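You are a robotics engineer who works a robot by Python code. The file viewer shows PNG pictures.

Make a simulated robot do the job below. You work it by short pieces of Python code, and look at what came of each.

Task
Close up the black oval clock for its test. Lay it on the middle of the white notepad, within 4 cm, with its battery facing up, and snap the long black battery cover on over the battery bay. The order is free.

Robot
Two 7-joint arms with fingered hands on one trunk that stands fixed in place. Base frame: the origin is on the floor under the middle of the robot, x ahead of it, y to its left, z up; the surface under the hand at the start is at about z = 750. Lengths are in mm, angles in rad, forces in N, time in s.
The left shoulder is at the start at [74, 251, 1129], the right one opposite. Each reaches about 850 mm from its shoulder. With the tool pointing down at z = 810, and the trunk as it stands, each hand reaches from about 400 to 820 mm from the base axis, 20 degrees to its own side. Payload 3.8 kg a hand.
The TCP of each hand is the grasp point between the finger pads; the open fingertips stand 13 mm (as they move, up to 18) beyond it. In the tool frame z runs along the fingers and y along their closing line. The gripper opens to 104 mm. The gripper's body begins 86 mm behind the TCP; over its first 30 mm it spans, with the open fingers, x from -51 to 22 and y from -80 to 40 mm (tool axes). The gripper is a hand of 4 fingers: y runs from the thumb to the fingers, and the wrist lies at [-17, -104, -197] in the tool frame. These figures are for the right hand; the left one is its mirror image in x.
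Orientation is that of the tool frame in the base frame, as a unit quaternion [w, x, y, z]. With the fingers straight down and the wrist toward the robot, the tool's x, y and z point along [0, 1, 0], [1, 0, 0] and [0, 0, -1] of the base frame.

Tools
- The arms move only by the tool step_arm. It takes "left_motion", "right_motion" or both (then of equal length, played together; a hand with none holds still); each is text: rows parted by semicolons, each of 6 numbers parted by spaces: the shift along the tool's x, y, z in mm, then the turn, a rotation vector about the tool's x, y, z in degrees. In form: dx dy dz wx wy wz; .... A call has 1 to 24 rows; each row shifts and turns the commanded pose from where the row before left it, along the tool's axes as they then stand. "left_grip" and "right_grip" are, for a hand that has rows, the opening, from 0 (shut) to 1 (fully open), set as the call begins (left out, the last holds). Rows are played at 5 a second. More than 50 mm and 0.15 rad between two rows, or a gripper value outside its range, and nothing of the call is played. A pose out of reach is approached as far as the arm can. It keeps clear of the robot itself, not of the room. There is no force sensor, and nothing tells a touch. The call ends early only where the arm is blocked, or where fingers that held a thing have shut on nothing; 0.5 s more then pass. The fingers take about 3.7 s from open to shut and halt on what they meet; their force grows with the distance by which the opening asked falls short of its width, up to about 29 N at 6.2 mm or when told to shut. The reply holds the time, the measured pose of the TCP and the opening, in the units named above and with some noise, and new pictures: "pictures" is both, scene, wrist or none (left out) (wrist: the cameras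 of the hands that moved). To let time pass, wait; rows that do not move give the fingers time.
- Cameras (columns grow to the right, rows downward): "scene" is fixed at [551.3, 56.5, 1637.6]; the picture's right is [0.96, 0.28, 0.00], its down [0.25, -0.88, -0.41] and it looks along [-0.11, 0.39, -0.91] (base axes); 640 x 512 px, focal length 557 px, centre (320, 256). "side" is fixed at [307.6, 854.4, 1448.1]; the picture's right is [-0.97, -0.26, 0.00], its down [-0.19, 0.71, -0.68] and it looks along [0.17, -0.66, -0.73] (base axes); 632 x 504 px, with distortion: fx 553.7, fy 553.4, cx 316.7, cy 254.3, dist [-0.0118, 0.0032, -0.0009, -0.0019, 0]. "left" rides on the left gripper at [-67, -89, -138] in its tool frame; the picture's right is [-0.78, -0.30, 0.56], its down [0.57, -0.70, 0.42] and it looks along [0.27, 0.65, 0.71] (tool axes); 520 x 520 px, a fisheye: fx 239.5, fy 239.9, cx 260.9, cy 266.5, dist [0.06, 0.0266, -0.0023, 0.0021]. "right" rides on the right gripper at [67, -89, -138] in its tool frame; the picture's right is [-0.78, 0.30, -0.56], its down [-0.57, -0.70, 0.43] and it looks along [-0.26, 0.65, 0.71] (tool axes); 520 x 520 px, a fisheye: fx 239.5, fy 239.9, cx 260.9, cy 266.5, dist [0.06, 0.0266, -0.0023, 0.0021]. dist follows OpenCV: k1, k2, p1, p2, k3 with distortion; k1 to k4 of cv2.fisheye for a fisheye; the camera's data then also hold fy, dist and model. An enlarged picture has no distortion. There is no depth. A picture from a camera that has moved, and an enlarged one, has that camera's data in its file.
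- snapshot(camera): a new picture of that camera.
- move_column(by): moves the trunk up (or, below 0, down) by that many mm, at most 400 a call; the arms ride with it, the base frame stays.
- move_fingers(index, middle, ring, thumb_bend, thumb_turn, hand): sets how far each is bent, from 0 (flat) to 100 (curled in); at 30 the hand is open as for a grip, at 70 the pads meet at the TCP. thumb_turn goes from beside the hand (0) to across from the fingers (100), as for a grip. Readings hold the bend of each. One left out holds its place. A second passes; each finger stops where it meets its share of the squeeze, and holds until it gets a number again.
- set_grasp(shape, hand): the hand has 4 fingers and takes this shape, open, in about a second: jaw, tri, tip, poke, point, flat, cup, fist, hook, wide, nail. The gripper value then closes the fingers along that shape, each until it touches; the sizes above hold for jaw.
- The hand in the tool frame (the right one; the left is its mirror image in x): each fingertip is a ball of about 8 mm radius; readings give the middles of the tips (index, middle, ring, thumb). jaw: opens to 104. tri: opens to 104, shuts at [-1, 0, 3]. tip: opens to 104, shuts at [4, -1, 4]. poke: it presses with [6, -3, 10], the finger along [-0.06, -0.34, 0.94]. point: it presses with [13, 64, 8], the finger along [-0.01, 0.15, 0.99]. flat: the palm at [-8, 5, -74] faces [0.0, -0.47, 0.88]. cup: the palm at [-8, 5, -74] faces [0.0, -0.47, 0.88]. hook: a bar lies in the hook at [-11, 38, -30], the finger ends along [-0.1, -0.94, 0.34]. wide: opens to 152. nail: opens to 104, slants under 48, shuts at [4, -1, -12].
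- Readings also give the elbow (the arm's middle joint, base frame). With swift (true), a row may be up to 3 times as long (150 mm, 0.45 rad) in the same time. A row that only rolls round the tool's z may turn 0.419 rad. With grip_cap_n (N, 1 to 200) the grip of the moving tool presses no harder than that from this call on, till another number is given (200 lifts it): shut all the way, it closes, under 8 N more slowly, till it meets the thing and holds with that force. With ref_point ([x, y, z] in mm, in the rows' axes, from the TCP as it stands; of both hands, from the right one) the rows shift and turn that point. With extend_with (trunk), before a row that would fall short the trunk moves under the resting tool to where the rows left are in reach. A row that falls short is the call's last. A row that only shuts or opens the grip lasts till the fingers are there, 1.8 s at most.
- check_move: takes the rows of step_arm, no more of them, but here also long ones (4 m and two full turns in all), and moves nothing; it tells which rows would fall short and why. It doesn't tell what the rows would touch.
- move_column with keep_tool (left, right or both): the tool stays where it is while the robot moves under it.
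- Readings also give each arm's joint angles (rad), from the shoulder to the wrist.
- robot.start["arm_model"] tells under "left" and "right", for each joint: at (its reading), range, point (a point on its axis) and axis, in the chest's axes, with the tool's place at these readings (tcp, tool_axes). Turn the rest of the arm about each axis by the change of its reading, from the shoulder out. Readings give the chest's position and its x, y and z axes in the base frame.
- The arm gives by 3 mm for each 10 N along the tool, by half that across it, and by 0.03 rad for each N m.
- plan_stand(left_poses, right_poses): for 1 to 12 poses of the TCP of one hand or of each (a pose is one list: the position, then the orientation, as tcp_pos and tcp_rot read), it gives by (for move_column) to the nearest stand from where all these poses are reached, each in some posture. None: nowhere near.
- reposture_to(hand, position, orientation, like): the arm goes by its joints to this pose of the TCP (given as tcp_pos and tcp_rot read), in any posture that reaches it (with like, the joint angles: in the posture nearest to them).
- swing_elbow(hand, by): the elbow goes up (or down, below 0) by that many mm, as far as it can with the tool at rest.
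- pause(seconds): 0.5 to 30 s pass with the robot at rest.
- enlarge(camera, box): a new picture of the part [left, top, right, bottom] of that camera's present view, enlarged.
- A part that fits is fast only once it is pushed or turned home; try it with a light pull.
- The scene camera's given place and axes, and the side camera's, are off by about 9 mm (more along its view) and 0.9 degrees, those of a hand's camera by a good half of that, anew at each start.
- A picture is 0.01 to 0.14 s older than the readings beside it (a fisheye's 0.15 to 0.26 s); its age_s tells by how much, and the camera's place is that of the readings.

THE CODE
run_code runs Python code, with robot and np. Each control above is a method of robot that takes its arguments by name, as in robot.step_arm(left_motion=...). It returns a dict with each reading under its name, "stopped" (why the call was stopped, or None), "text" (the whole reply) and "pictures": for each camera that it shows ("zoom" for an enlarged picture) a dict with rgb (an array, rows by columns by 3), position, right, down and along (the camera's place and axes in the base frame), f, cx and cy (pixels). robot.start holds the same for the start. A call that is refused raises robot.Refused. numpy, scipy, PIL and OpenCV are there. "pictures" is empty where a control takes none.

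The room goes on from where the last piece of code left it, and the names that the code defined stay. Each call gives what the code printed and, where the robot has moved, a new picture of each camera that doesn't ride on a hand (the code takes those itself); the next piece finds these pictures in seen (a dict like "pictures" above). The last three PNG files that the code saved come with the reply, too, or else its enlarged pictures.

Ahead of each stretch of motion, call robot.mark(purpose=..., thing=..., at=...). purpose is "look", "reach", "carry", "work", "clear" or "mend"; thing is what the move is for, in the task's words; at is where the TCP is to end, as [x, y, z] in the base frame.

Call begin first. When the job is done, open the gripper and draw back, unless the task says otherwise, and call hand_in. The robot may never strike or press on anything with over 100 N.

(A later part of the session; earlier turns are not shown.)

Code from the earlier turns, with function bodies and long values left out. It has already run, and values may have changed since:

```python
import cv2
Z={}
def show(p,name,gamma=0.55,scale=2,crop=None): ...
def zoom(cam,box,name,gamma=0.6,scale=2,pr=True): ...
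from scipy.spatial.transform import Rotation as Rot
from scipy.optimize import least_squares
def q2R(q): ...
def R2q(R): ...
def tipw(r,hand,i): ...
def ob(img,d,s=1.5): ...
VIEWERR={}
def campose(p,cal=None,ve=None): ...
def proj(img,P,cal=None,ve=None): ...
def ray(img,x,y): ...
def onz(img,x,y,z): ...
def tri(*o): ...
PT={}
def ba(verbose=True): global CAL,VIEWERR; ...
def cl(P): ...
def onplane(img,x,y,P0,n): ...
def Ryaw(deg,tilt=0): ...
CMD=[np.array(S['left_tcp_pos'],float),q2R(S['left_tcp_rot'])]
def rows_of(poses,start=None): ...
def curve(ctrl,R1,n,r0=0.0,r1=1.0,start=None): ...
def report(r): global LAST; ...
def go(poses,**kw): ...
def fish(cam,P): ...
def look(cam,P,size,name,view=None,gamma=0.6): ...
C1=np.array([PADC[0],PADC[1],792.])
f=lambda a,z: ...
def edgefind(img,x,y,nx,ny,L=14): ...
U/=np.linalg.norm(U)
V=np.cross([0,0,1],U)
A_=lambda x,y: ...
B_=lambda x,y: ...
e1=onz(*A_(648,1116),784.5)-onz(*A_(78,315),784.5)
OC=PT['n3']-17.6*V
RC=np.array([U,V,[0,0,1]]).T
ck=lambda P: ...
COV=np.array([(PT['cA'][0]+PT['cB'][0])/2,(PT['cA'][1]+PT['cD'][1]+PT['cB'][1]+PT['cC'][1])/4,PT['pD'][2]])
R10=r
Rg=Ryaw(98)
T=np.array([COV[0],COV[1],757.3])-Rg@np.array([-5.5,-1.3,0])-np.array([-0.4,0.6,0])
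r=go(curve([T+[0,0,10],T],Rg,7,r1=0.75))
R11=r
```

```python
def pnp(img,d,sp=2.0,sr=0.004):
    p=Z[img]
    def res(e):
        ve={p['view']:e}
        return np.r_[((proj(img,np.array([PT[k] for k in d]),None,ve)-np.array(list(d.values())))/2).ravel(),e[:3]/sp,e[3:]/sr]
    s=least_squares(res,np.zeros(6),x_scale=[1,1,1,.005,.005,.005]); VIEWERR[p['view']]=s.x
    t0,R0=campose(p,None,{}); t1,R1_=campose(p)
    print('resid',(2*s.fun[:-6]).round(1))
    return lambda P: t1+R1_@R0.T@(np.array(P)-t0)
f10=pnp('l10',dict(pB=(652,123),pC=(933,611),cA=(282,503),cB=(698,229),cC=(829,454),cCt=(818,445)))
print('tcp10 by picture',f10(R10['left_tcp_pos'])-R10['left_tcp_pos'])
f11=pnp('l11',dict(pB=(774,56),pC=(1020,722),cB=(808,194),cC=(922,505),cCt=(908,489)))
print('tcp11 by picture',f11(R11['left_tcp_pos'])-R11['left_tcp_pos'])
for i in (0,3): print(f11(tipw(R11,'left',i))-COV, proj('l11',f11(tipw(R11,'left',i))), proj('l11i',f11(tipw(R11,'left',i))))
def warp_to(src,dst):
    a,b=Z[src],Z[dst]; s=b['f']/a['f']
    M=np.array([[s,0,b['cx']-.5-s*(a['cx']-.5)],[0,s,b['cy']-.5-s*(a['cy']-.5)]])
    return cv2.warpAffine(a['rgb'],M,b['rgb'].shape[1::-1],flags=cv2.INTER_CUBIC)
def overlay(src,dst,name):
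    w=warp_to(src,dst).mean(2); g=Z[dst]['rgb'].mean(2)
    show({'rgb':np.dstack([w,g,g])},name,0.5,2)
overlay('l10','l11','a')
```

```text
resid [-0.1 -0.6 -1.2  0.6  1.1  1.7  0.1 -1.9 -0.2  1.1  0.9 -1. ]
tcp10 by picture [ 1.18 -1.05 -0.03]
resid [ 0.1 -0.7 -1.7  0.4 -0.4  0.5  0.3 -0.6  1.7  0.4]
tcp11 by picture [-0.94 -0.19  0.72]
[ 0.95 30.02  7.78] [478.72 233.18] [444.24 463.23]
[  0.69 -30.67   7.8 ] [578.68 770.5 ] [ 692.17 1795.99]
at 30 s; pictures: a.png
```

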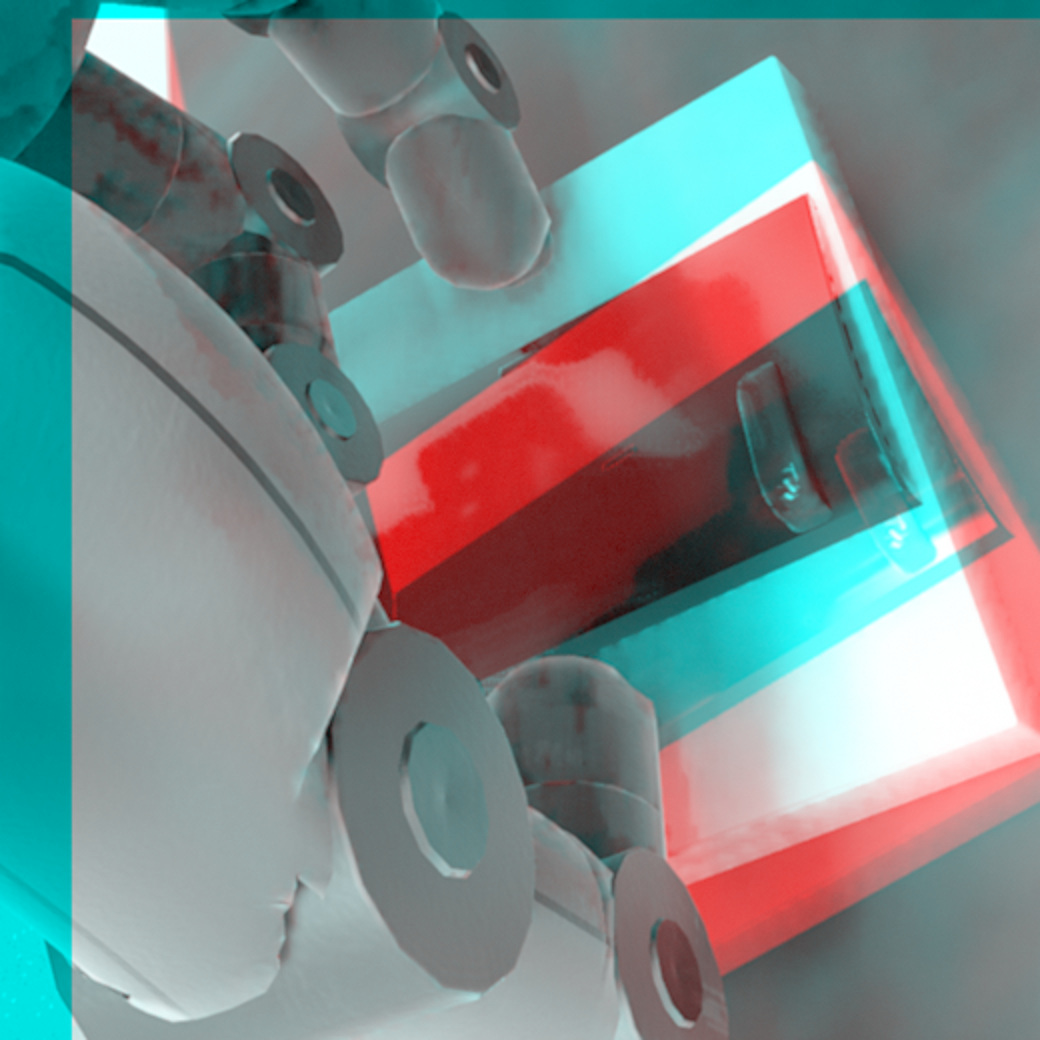

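```python
w=warp_to('l10','l11i')
both=np.hstack([w[170:340,170:350],Z['l11i']['rgb'][170:340,170:350]])
show({'rgb':both},'a',0.6,3.5)
look('side',COV+[0,25,10],110,'sd11')
```

```text
at 30 s; pictures: a.png, sd11.png
```

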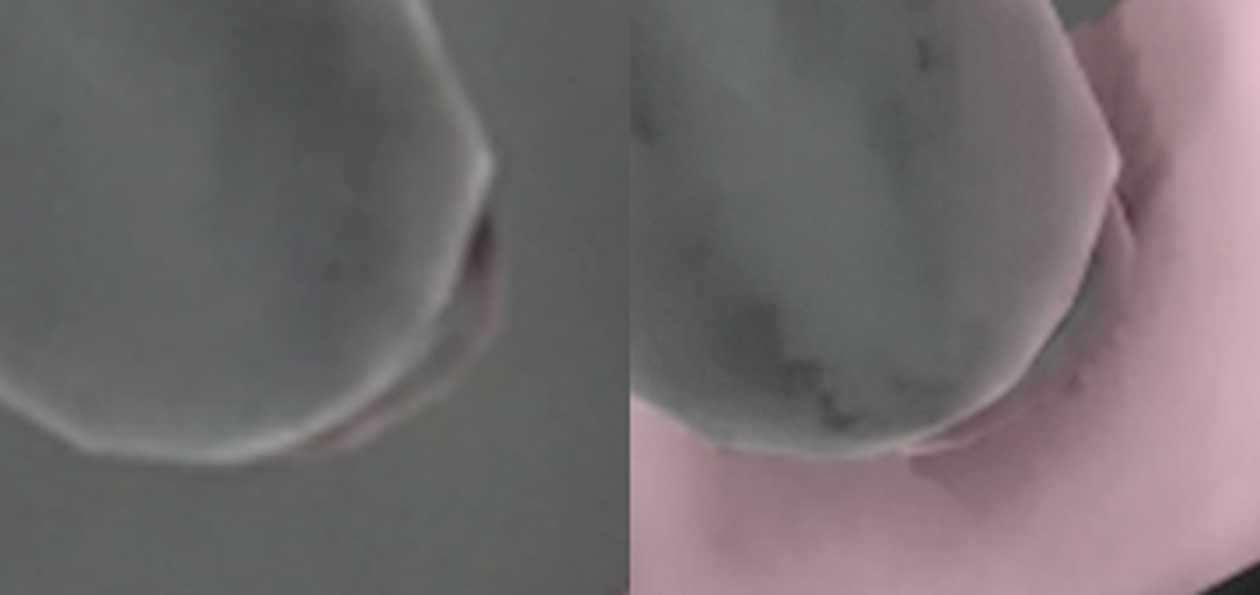

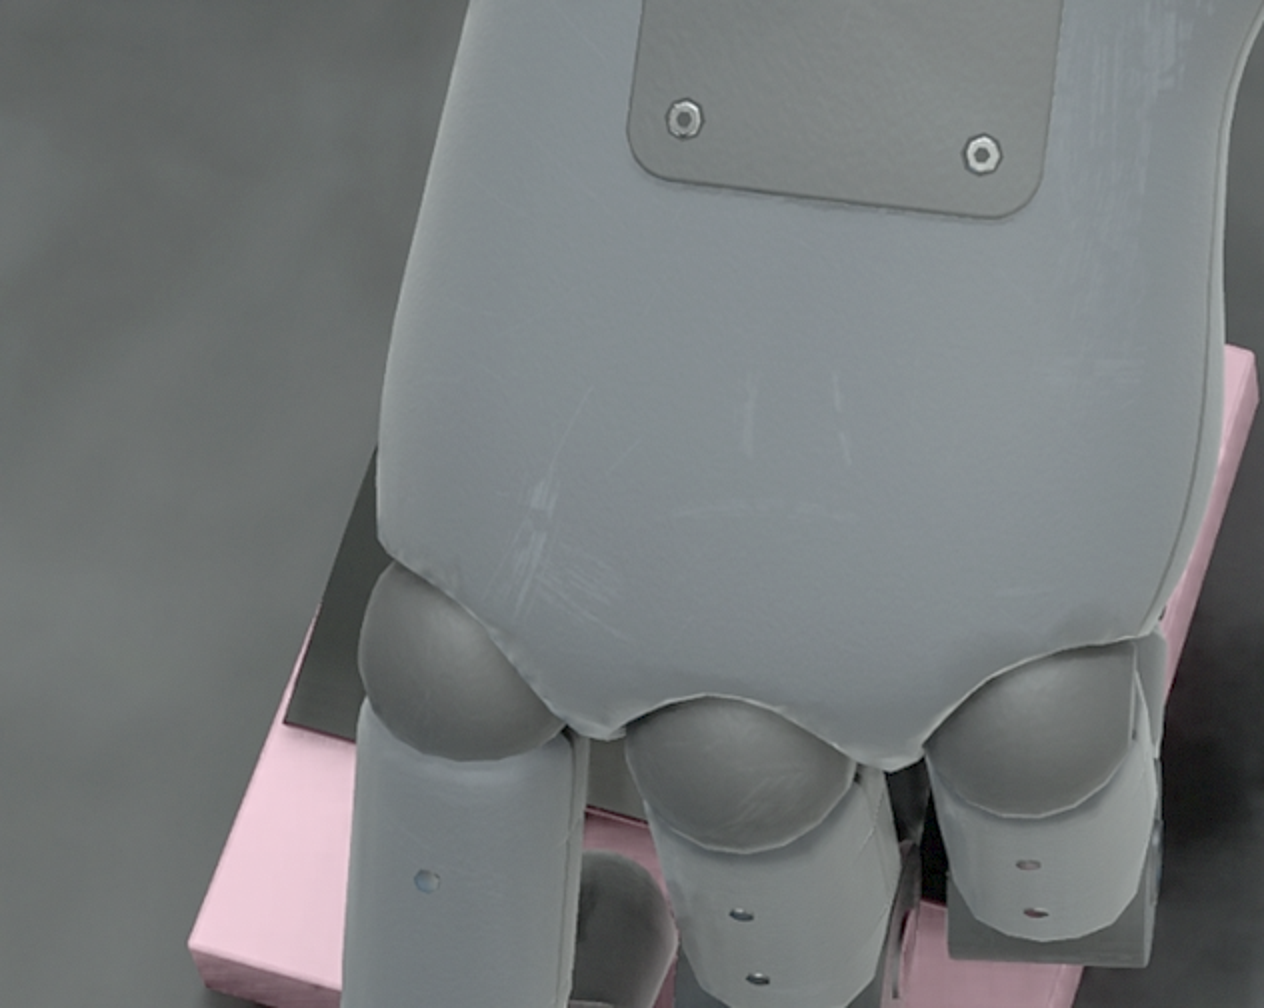

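```python
r=go([(CMD[0]+[-0.3,0,-0.9],CMD[1])],grip_cap_n=5); R12=r
look('left',COV+[0,0,4],100,'l12',view='left12')
overlay('l11','l12','a')
```

```text
t 30.8 stopped None tcp [454.7 619.4 756. ] err [-0.35 -0.7  -0.4 ] roterr(tool,deg) [0.11 0.01 0.2 ] gap 44.7
 tips [[-9.9, 28.7, -12.8], [11.2, -2.8, -45.6], [30.0, -6.8, -54.0], [-1.5, -31.4, -12.7]] bend [63.0, 93.0, 95.0, 41.0, 100.0] q [0.45, 1.054, -0.351, 1.524, 0.454, -1.707, 1.801] elbow [152.8, 527.2, 976.7]
at 31 s; pictures: scene, side, l12.png, a.png
```

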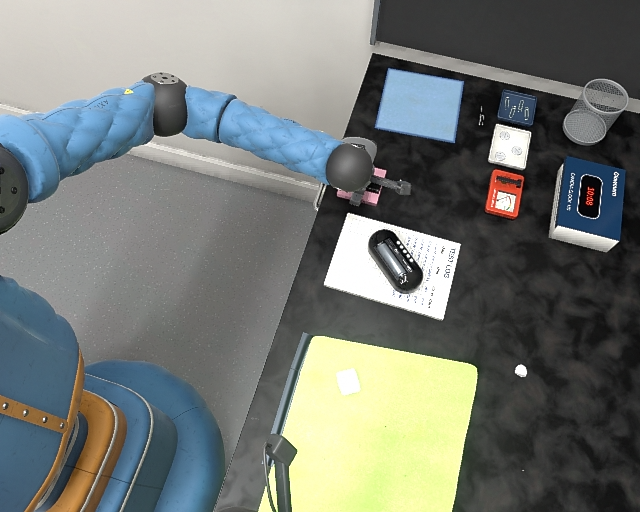

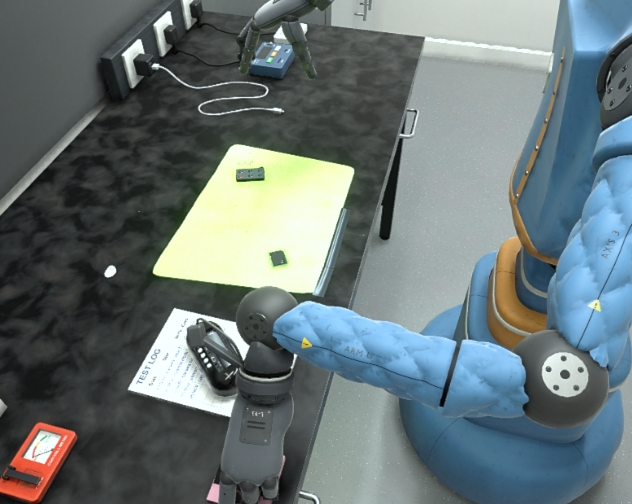

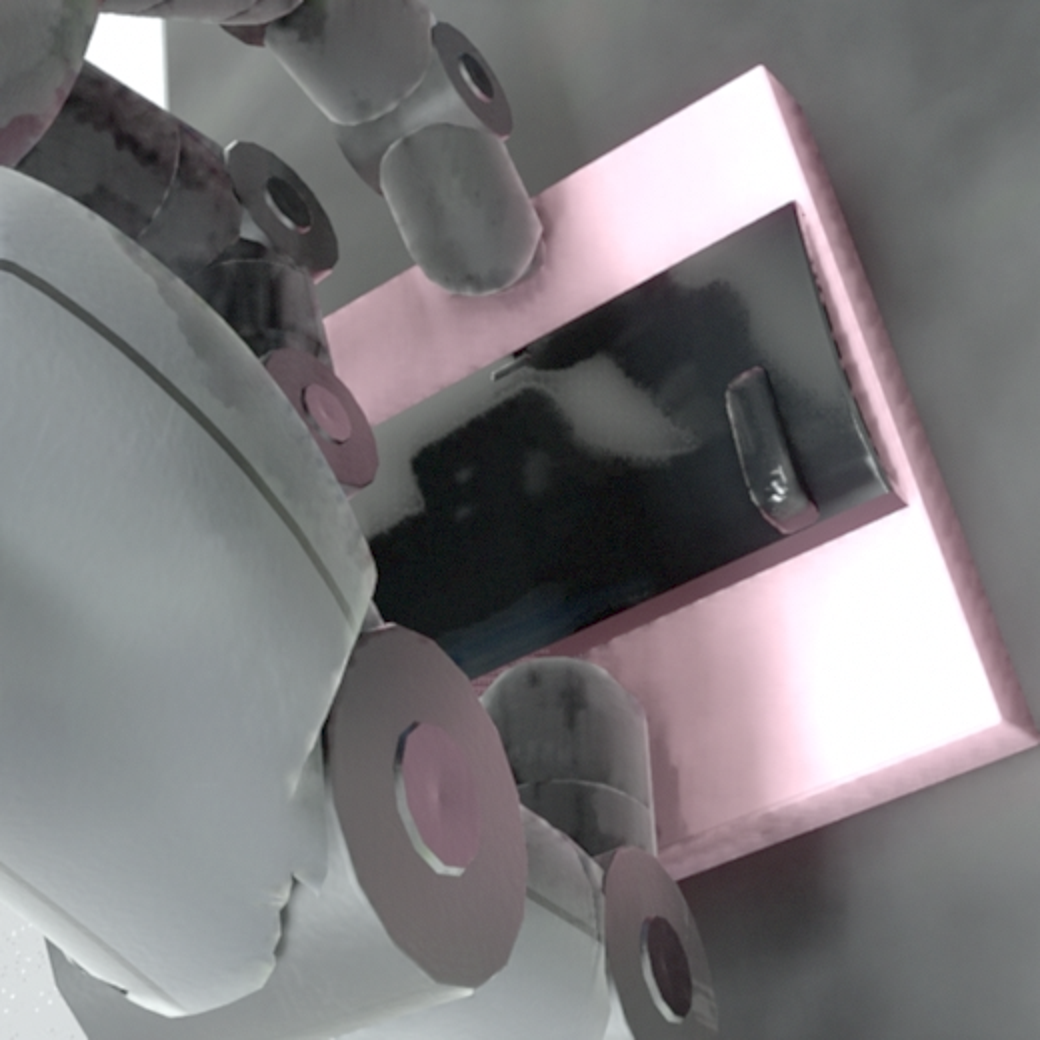

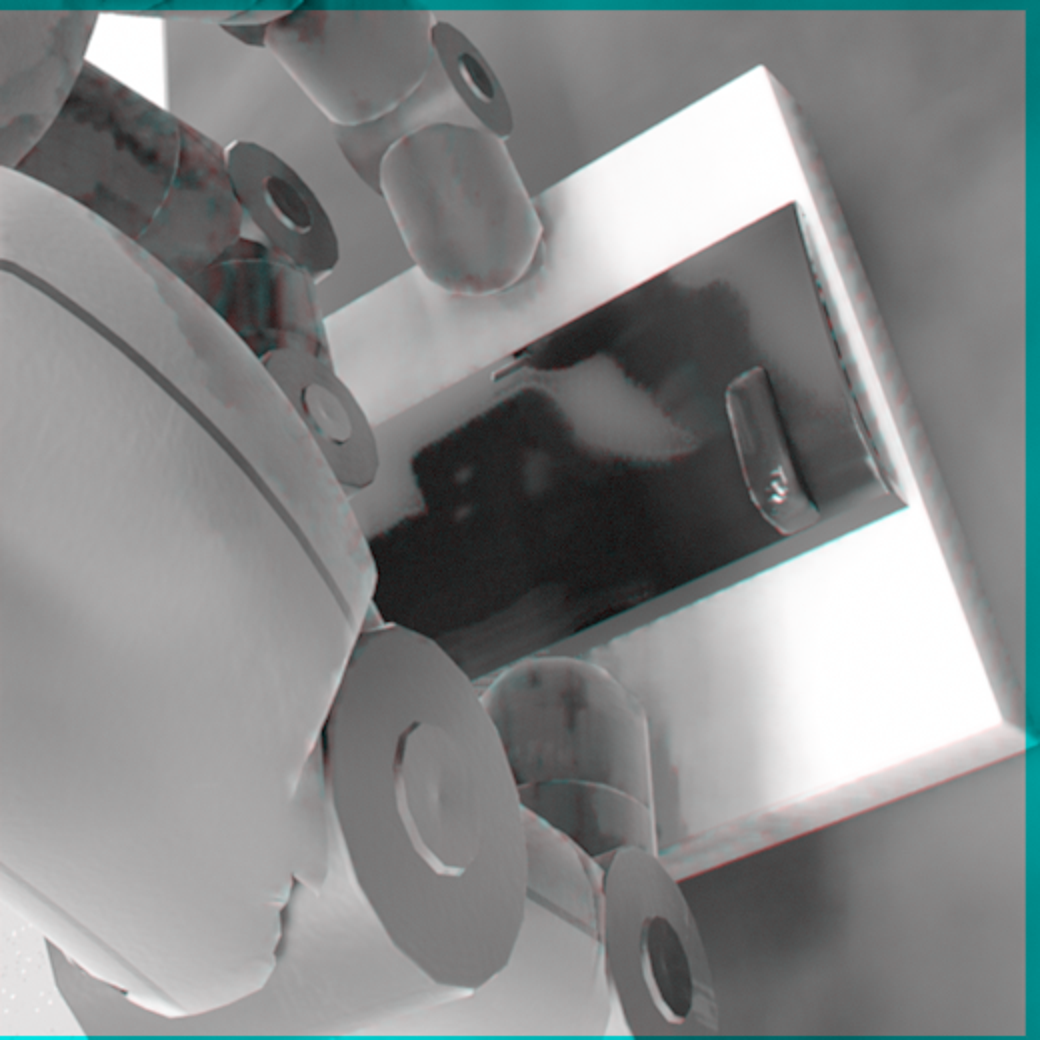

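```python
r=go([tuple(CMD)],left_grip=0.0,grip_cap_n=5); R13=r
look('left',COV+[0,0,4],100,'l13',view='left13')
look('scene',COV+[0,0,10],130,'sc13')
look('side',COV+[0,25,10],110,'sd13')
```

```text
t 32.3 stopped None tcp [454.7 619.1 756. ] err [-0.35 -1.   -0.4 ] roterr(tool,deg) [0.11 0.01 0.2 ] gap 28.8
 tips [[-9.0, 21.1, -11.7], [10.6, -3.0, -51.4], [30.5, -6.8, -58.6], [-1.2, -24.5, -12.9]] bend [71.0, 96.0, 98.0, 50.0, 100.0] q [0.452, 1.054, -0.351, 1.524, 0.454, -1.707, 1.801] elbow [152.8, 527.2, 976.7]
at 32 s; pictures: scene, side, l13.png, sc13.png, sd13.png
```

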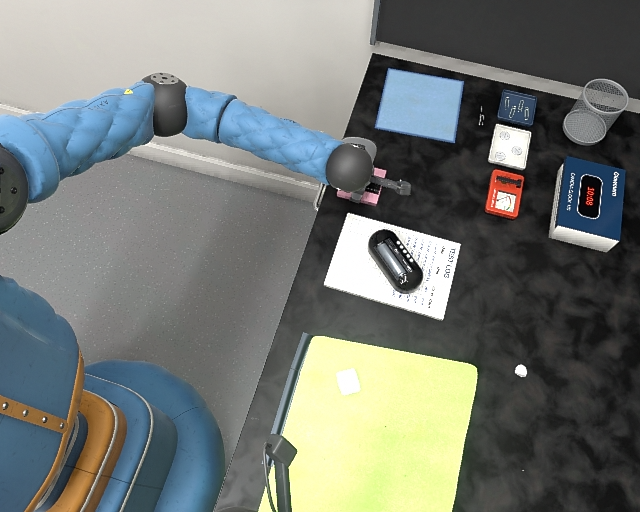

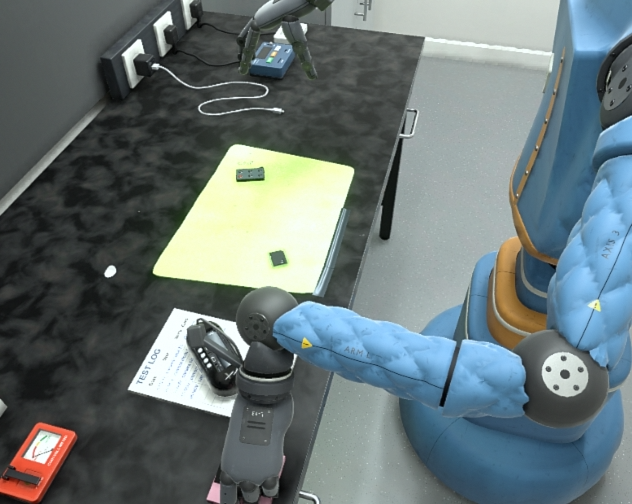

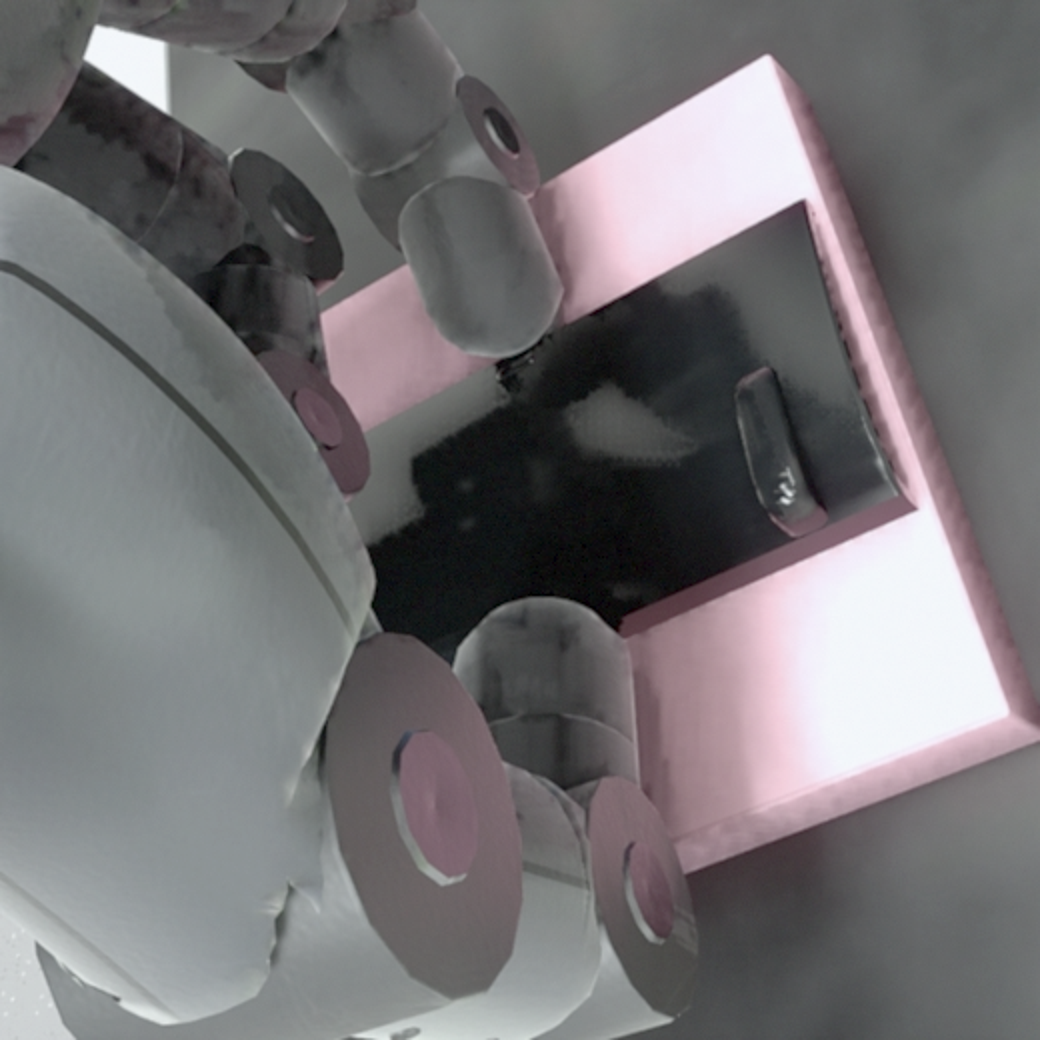

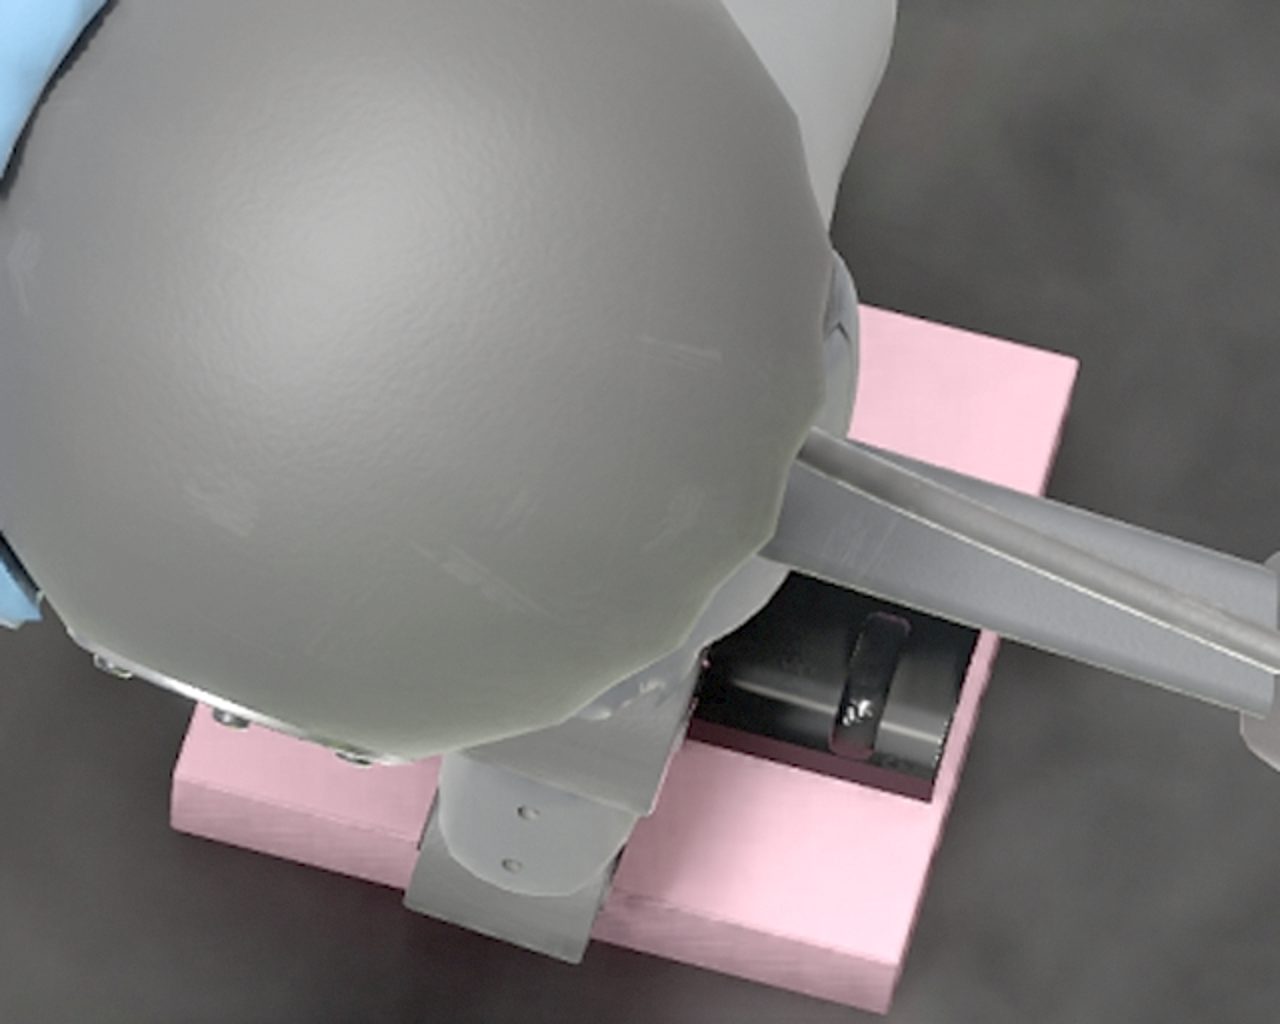

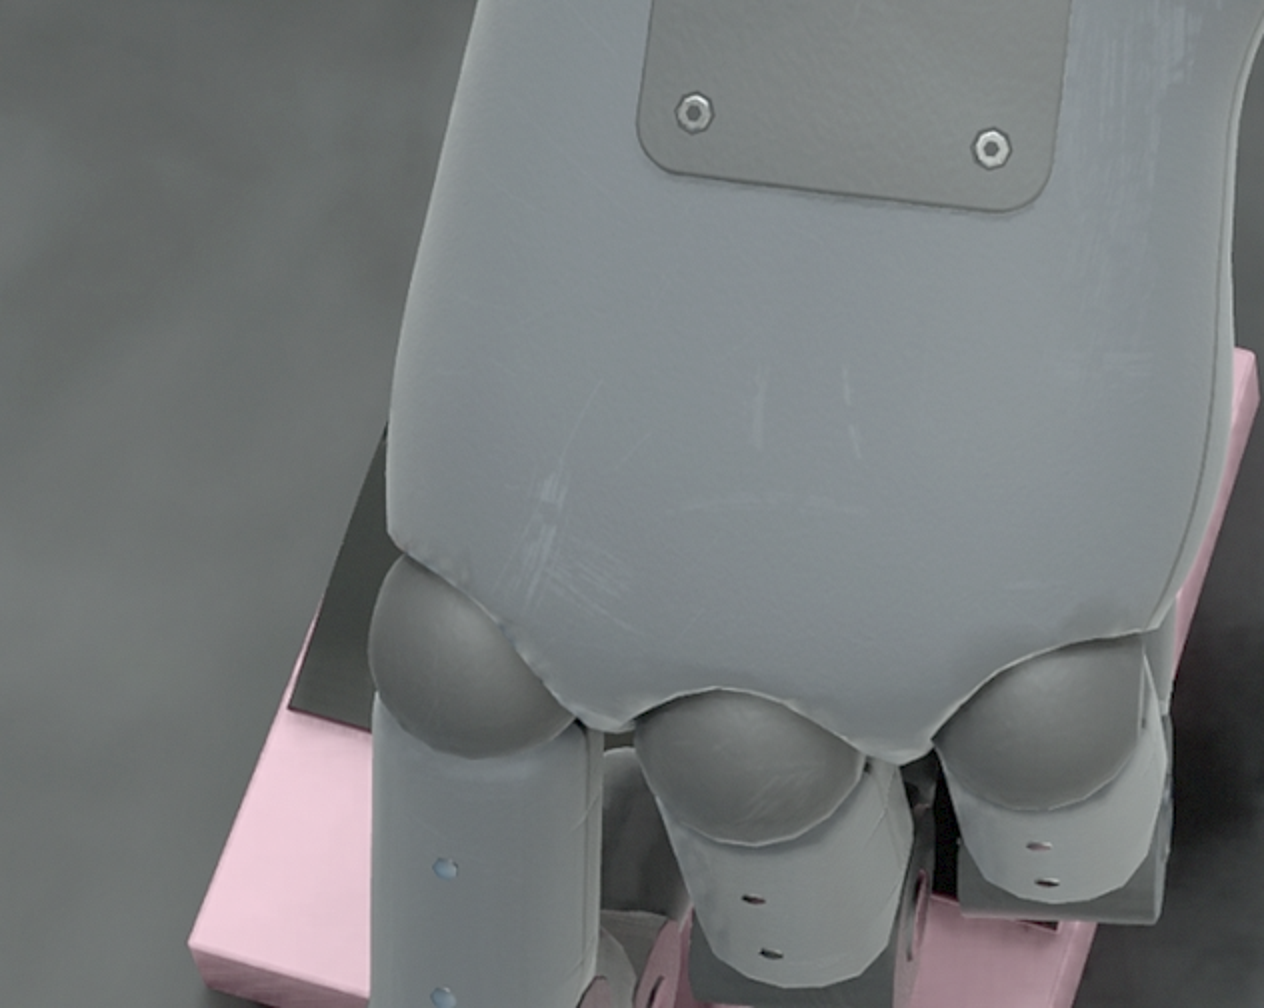

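```python
robot.mark(purpose='carry',thing='long black battery cover',at=[round(OC[0]-5,1),round(OC[1]+2,1),790.0])
BOX2=[205,265,345,405]
zoom('left',BOX2,'l13b',pr=False)['view']='left13'
p0=CMD[0].copy()
r=go([(p0+[0,0,z],CMD[1]) for z in (3,9,14)]); R14=r
zoom('left',BOX2,'l14',pr=False)['view']='left14'
look('scene',COV+[0,0,10],130,'sc14')
overlay('l13b','l14','a')
```

```text
t 33.4 stopped None tcp [455.7 620.3 769.3] err [ 0.65  0.2  -1.1 ] roterr(tool,deg) [0.11 0.01 0.2 ] gap 28.4
 tips [[-9.0, 21.1, -11.7], [11.1, -2.2, -54.6], [29.6, -4.9, -62.1], [0.0, -23.4, -13.6]] bend [71.0, 99.0, 100.0, 50.0, 100.0] q [0.457, 1.07, -0.337, 1.548, 0.468, -1.735, 1.792] elbow [149.5, 531.2, 981.9]
at 33 s; pictures: scene, side, l14.png, sc14.png, a.png
```

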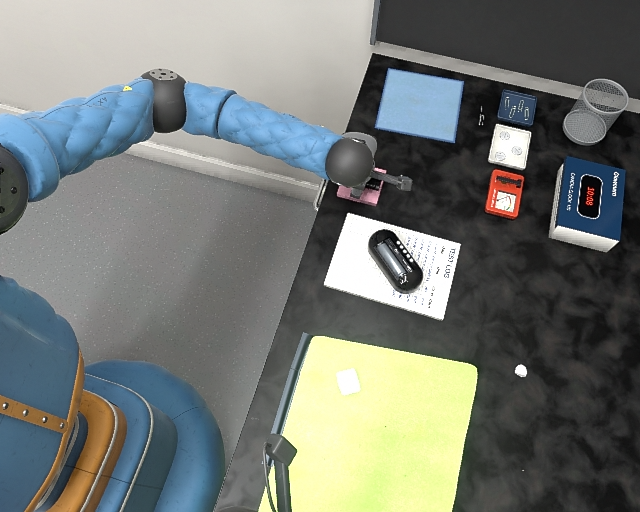

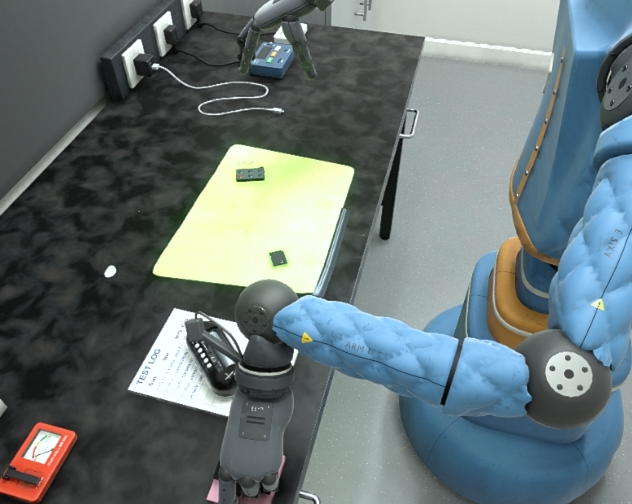

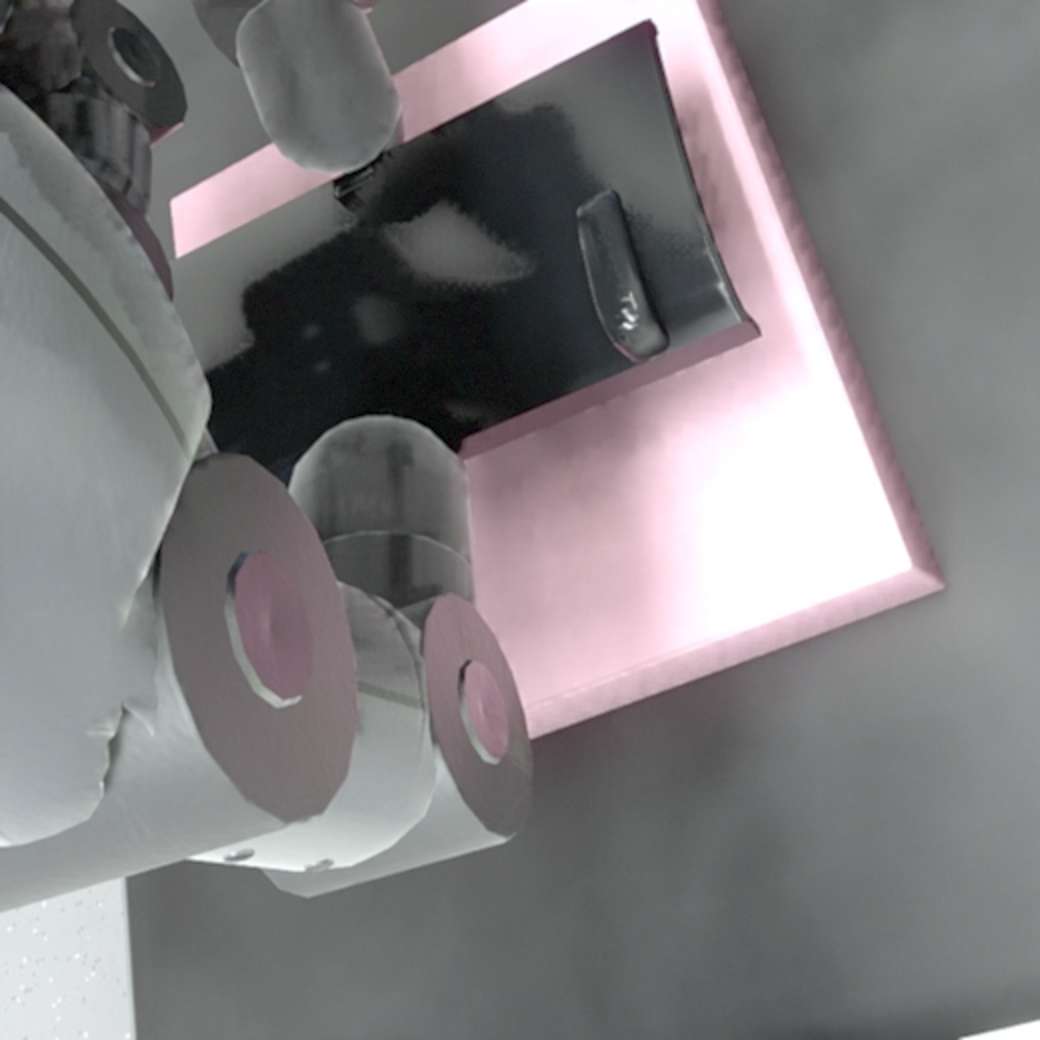

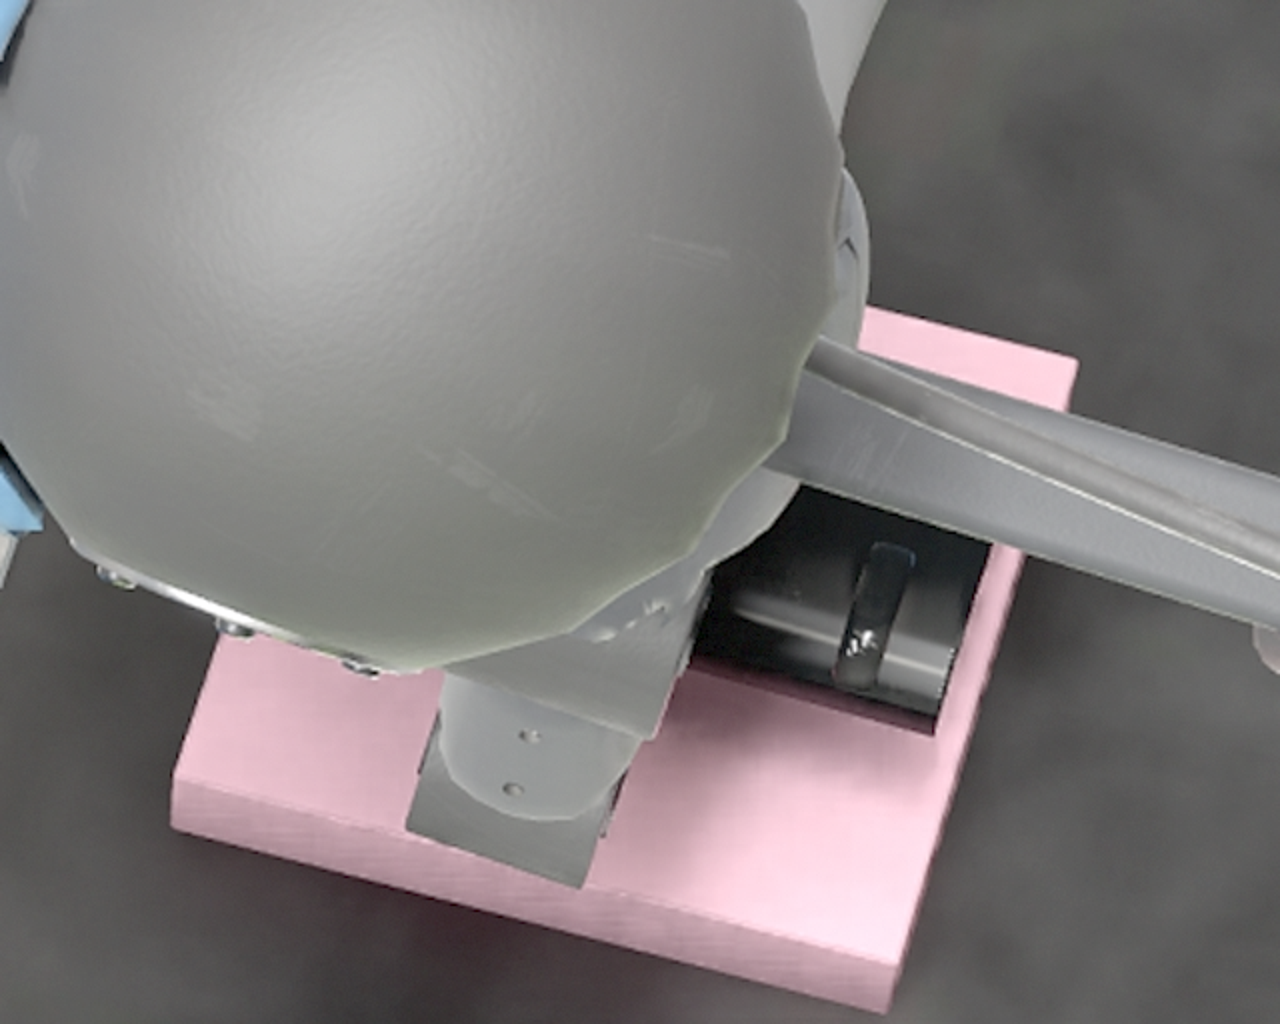

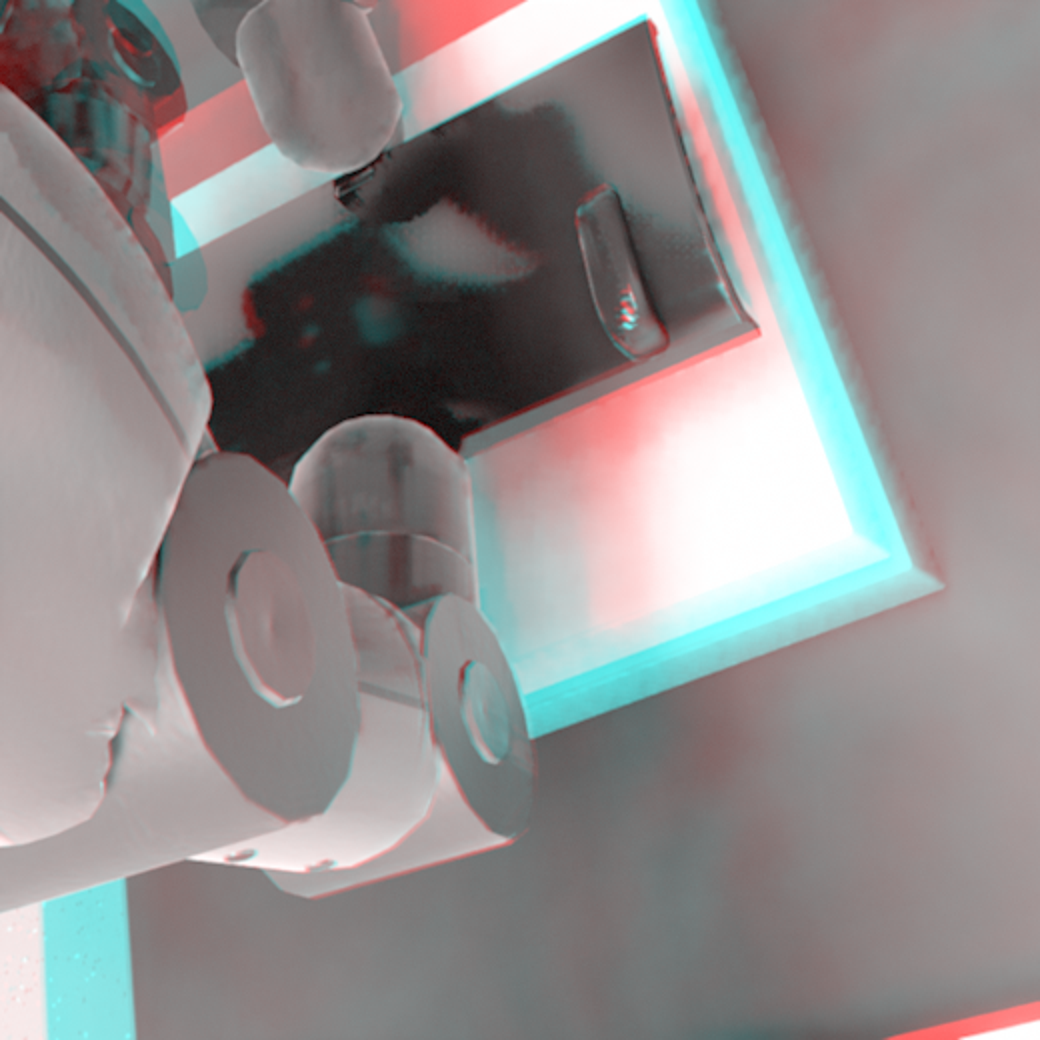

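```python
CM=dict(cA=(-36.65,17.65,1.35),cB=(36.65,17.65,1.35),cC=(36.65,-17.65,0.35),cD=(-36.65,-17.65,0.35),cCt=(36.65,-17.0,2.85),cDt=(-36.65,-17.0,2.85),nub=(0,15.0,2.8))
Rseat=RC@Rot.from_euler('x',11.5,degrees=True).as_matrix()
Pseat=OC+RC@np.array([0,11.4,0.8])-Rseat@np.array([0,17.65,1.35])
Rt=Rg.copy(); Pt=np.array(R13['left_tcp_pos'])
Rtc=Rt.T@Rot.from_euler('z',-0.7,degrees=True).as_matrix(); Ptc=Rt.T@(COV+[-0.1,-1.25,0]-Pt)
Rtool=Rseat@Rtc.T; Ptool=Pseat-Rtool@Ptc
print(Ptool,Rtool)
H=Ptool+[0,0,9]-0.5*V
p0=CMD[0].copy()
path=curve([p0+[0,0,45],[p0[0]+30,p0[1]-45,835],H+[0,0,30],H+[0,0,18],H],Rtool,18,r0=0.05,r1=0.85)
for P,R in path:
    c=np.array([P+R@(Ptc+Rtc@np.array(CM[k])) for k in ('cA','cB','cC','cD')]); print(P,ck(c[1]),ck(c[2]))
print(robot.check_move(left_motion=rows_of(path))['text'])
```

```text
[550.37 473.96 783.63] [[-0.83  0.54  0.13]
 [ 0.56  0.82  0.15]
 [-0.03  0.2  -0.98]]
[455.06 620.08 772.01] [-154.53   80.66  -14.2 ] [-131.09   54.26  -15.2 ]
[455.31 619.72 776.76] [-153.67   80.33   -9.36] [-130.52   53.69  -10.46]
[456.39 618.08 784.28] [-150.65   79.24   -1.6 ] [-128.22   51.99   -2.95]
[459.25 613.74 793.44] [-143.9    76.93    7.91] [-122.65   48.78    6.16]
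[464.45 605.83 802.34] [-132.53   73.11   17.24] [-112.89   43.85   14.95]
[471.68 594.77 809.59] [-117.24   67.88   24.97] [-99.6   37.43  22.03]
[480.32 581.52 814.91] [-99.28  61.56  30.75] [-83.97  29.96  27.07]
[489.83 566.89 818.43] [-79.81  54.47  34.69] [-67.04  21.85  30.24]
[499.76 551.57 820.38] [-59.77  46.93  36.99] [-49.62  13.51  31.76]
[509.73 536.17 820.96] [-39.95  39.3   37.82] [-32.38   5.33  31.86]
[519.38 521.22 820.32] [-21.06  31.94  37.34] [-15.87  -2.35  30.71]
[528.38 507.27 818.54] [-3.73 25.2  35.66] [-0.57 -9.23 28.47]
[536.4  494.81 815.64] [11.48 19.41 32.8 ] [ 13.05 -15.04  25.19]
[543.08 484.43 811.5 ] [23.96 14.88 28.67] [ 24.47 -19.53  20.78]
[547.83 477.03 805.74] [32.69 12.   22.91] [ 32.72 -22.4   14.9 ]
[549.79 473.96 798.98] [36.22 11.02 16.15] [ 36.22 -23.38   8.13]
[550.03 473.59 794.24] [36.64 10.9  11.41] [ 36.64 -23.49   3.39]
[550.03 473.59 792.63] [36.65 10.9   9.8 ] [ 36.65 -23.49   1.78]
every row is in reach
left fingertips at the last pose, as now bent (base frame): [[568.0, 485.0, 808.0], [533.0, 471.0, 845.0], [515.0, 478.0, 851.0], [536.0, 453.0, 800.0]]
at 33 s; pictures: scene, side
```

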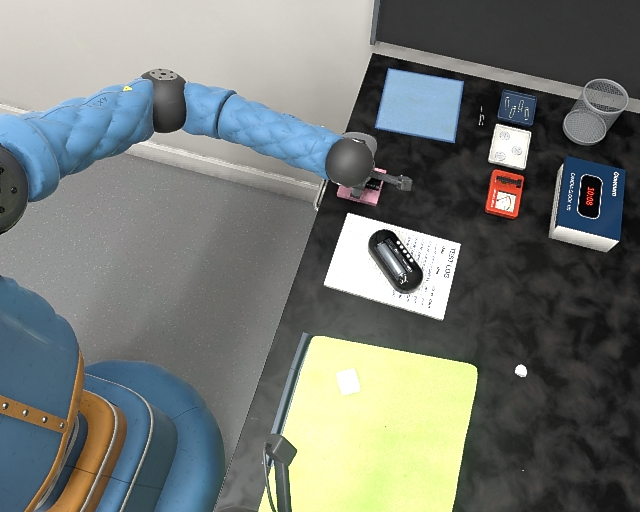

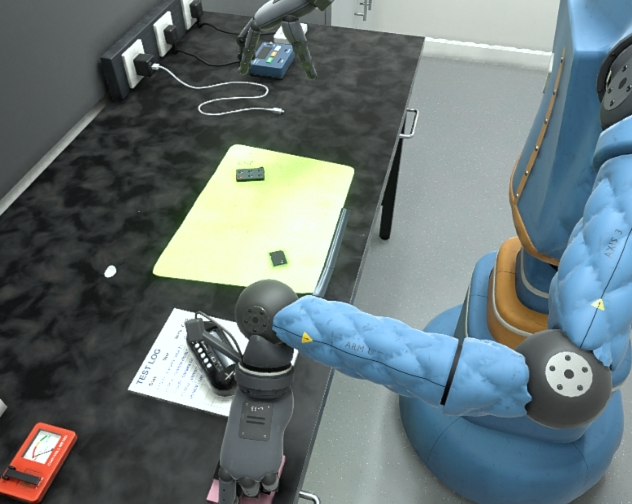

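```python
robot.mark(purpose='carry',thing='long black battery cover',at=Ptool.round(1).tolist())
r=go(path); R15=r
BOX3=[235,235,355,355]
def look3(n,g=0.5):
    zoom('left',BOX3,'l%d'%n,pr=False,gamma=g)['view']='left%d'%n
    look('scene',OC+15*U-5*V,100,'sc%d'%n,gamma=g)
    look('side',OC-18*U-5*V,100,'sd%d'%n,gamma=g)
look3(15)
```

```text
t 37.2 stopped None tcp [550.2 473.9 793. ] err [0.17 0.31 0.37] roterr(tool,deg) [0.2  0.07 0.04] gap 28.4
 tips [[-9.1, 20.5, -12.2], [11.1, -2.2, -54.6], [29.6, -4.9, -62.1], [0.0, -23.4, -13.6]] bend [71.0, 99.0, 100.0, 50.0, 100.0] q [0.593, 0.946, -0.595, 1.826, 0.176, -1.576, 1.506] elbow [184.8, 500.2, 958.2]
at 37 s; pictures: scene, side, l15.png, sc15.png, sd15.png
```

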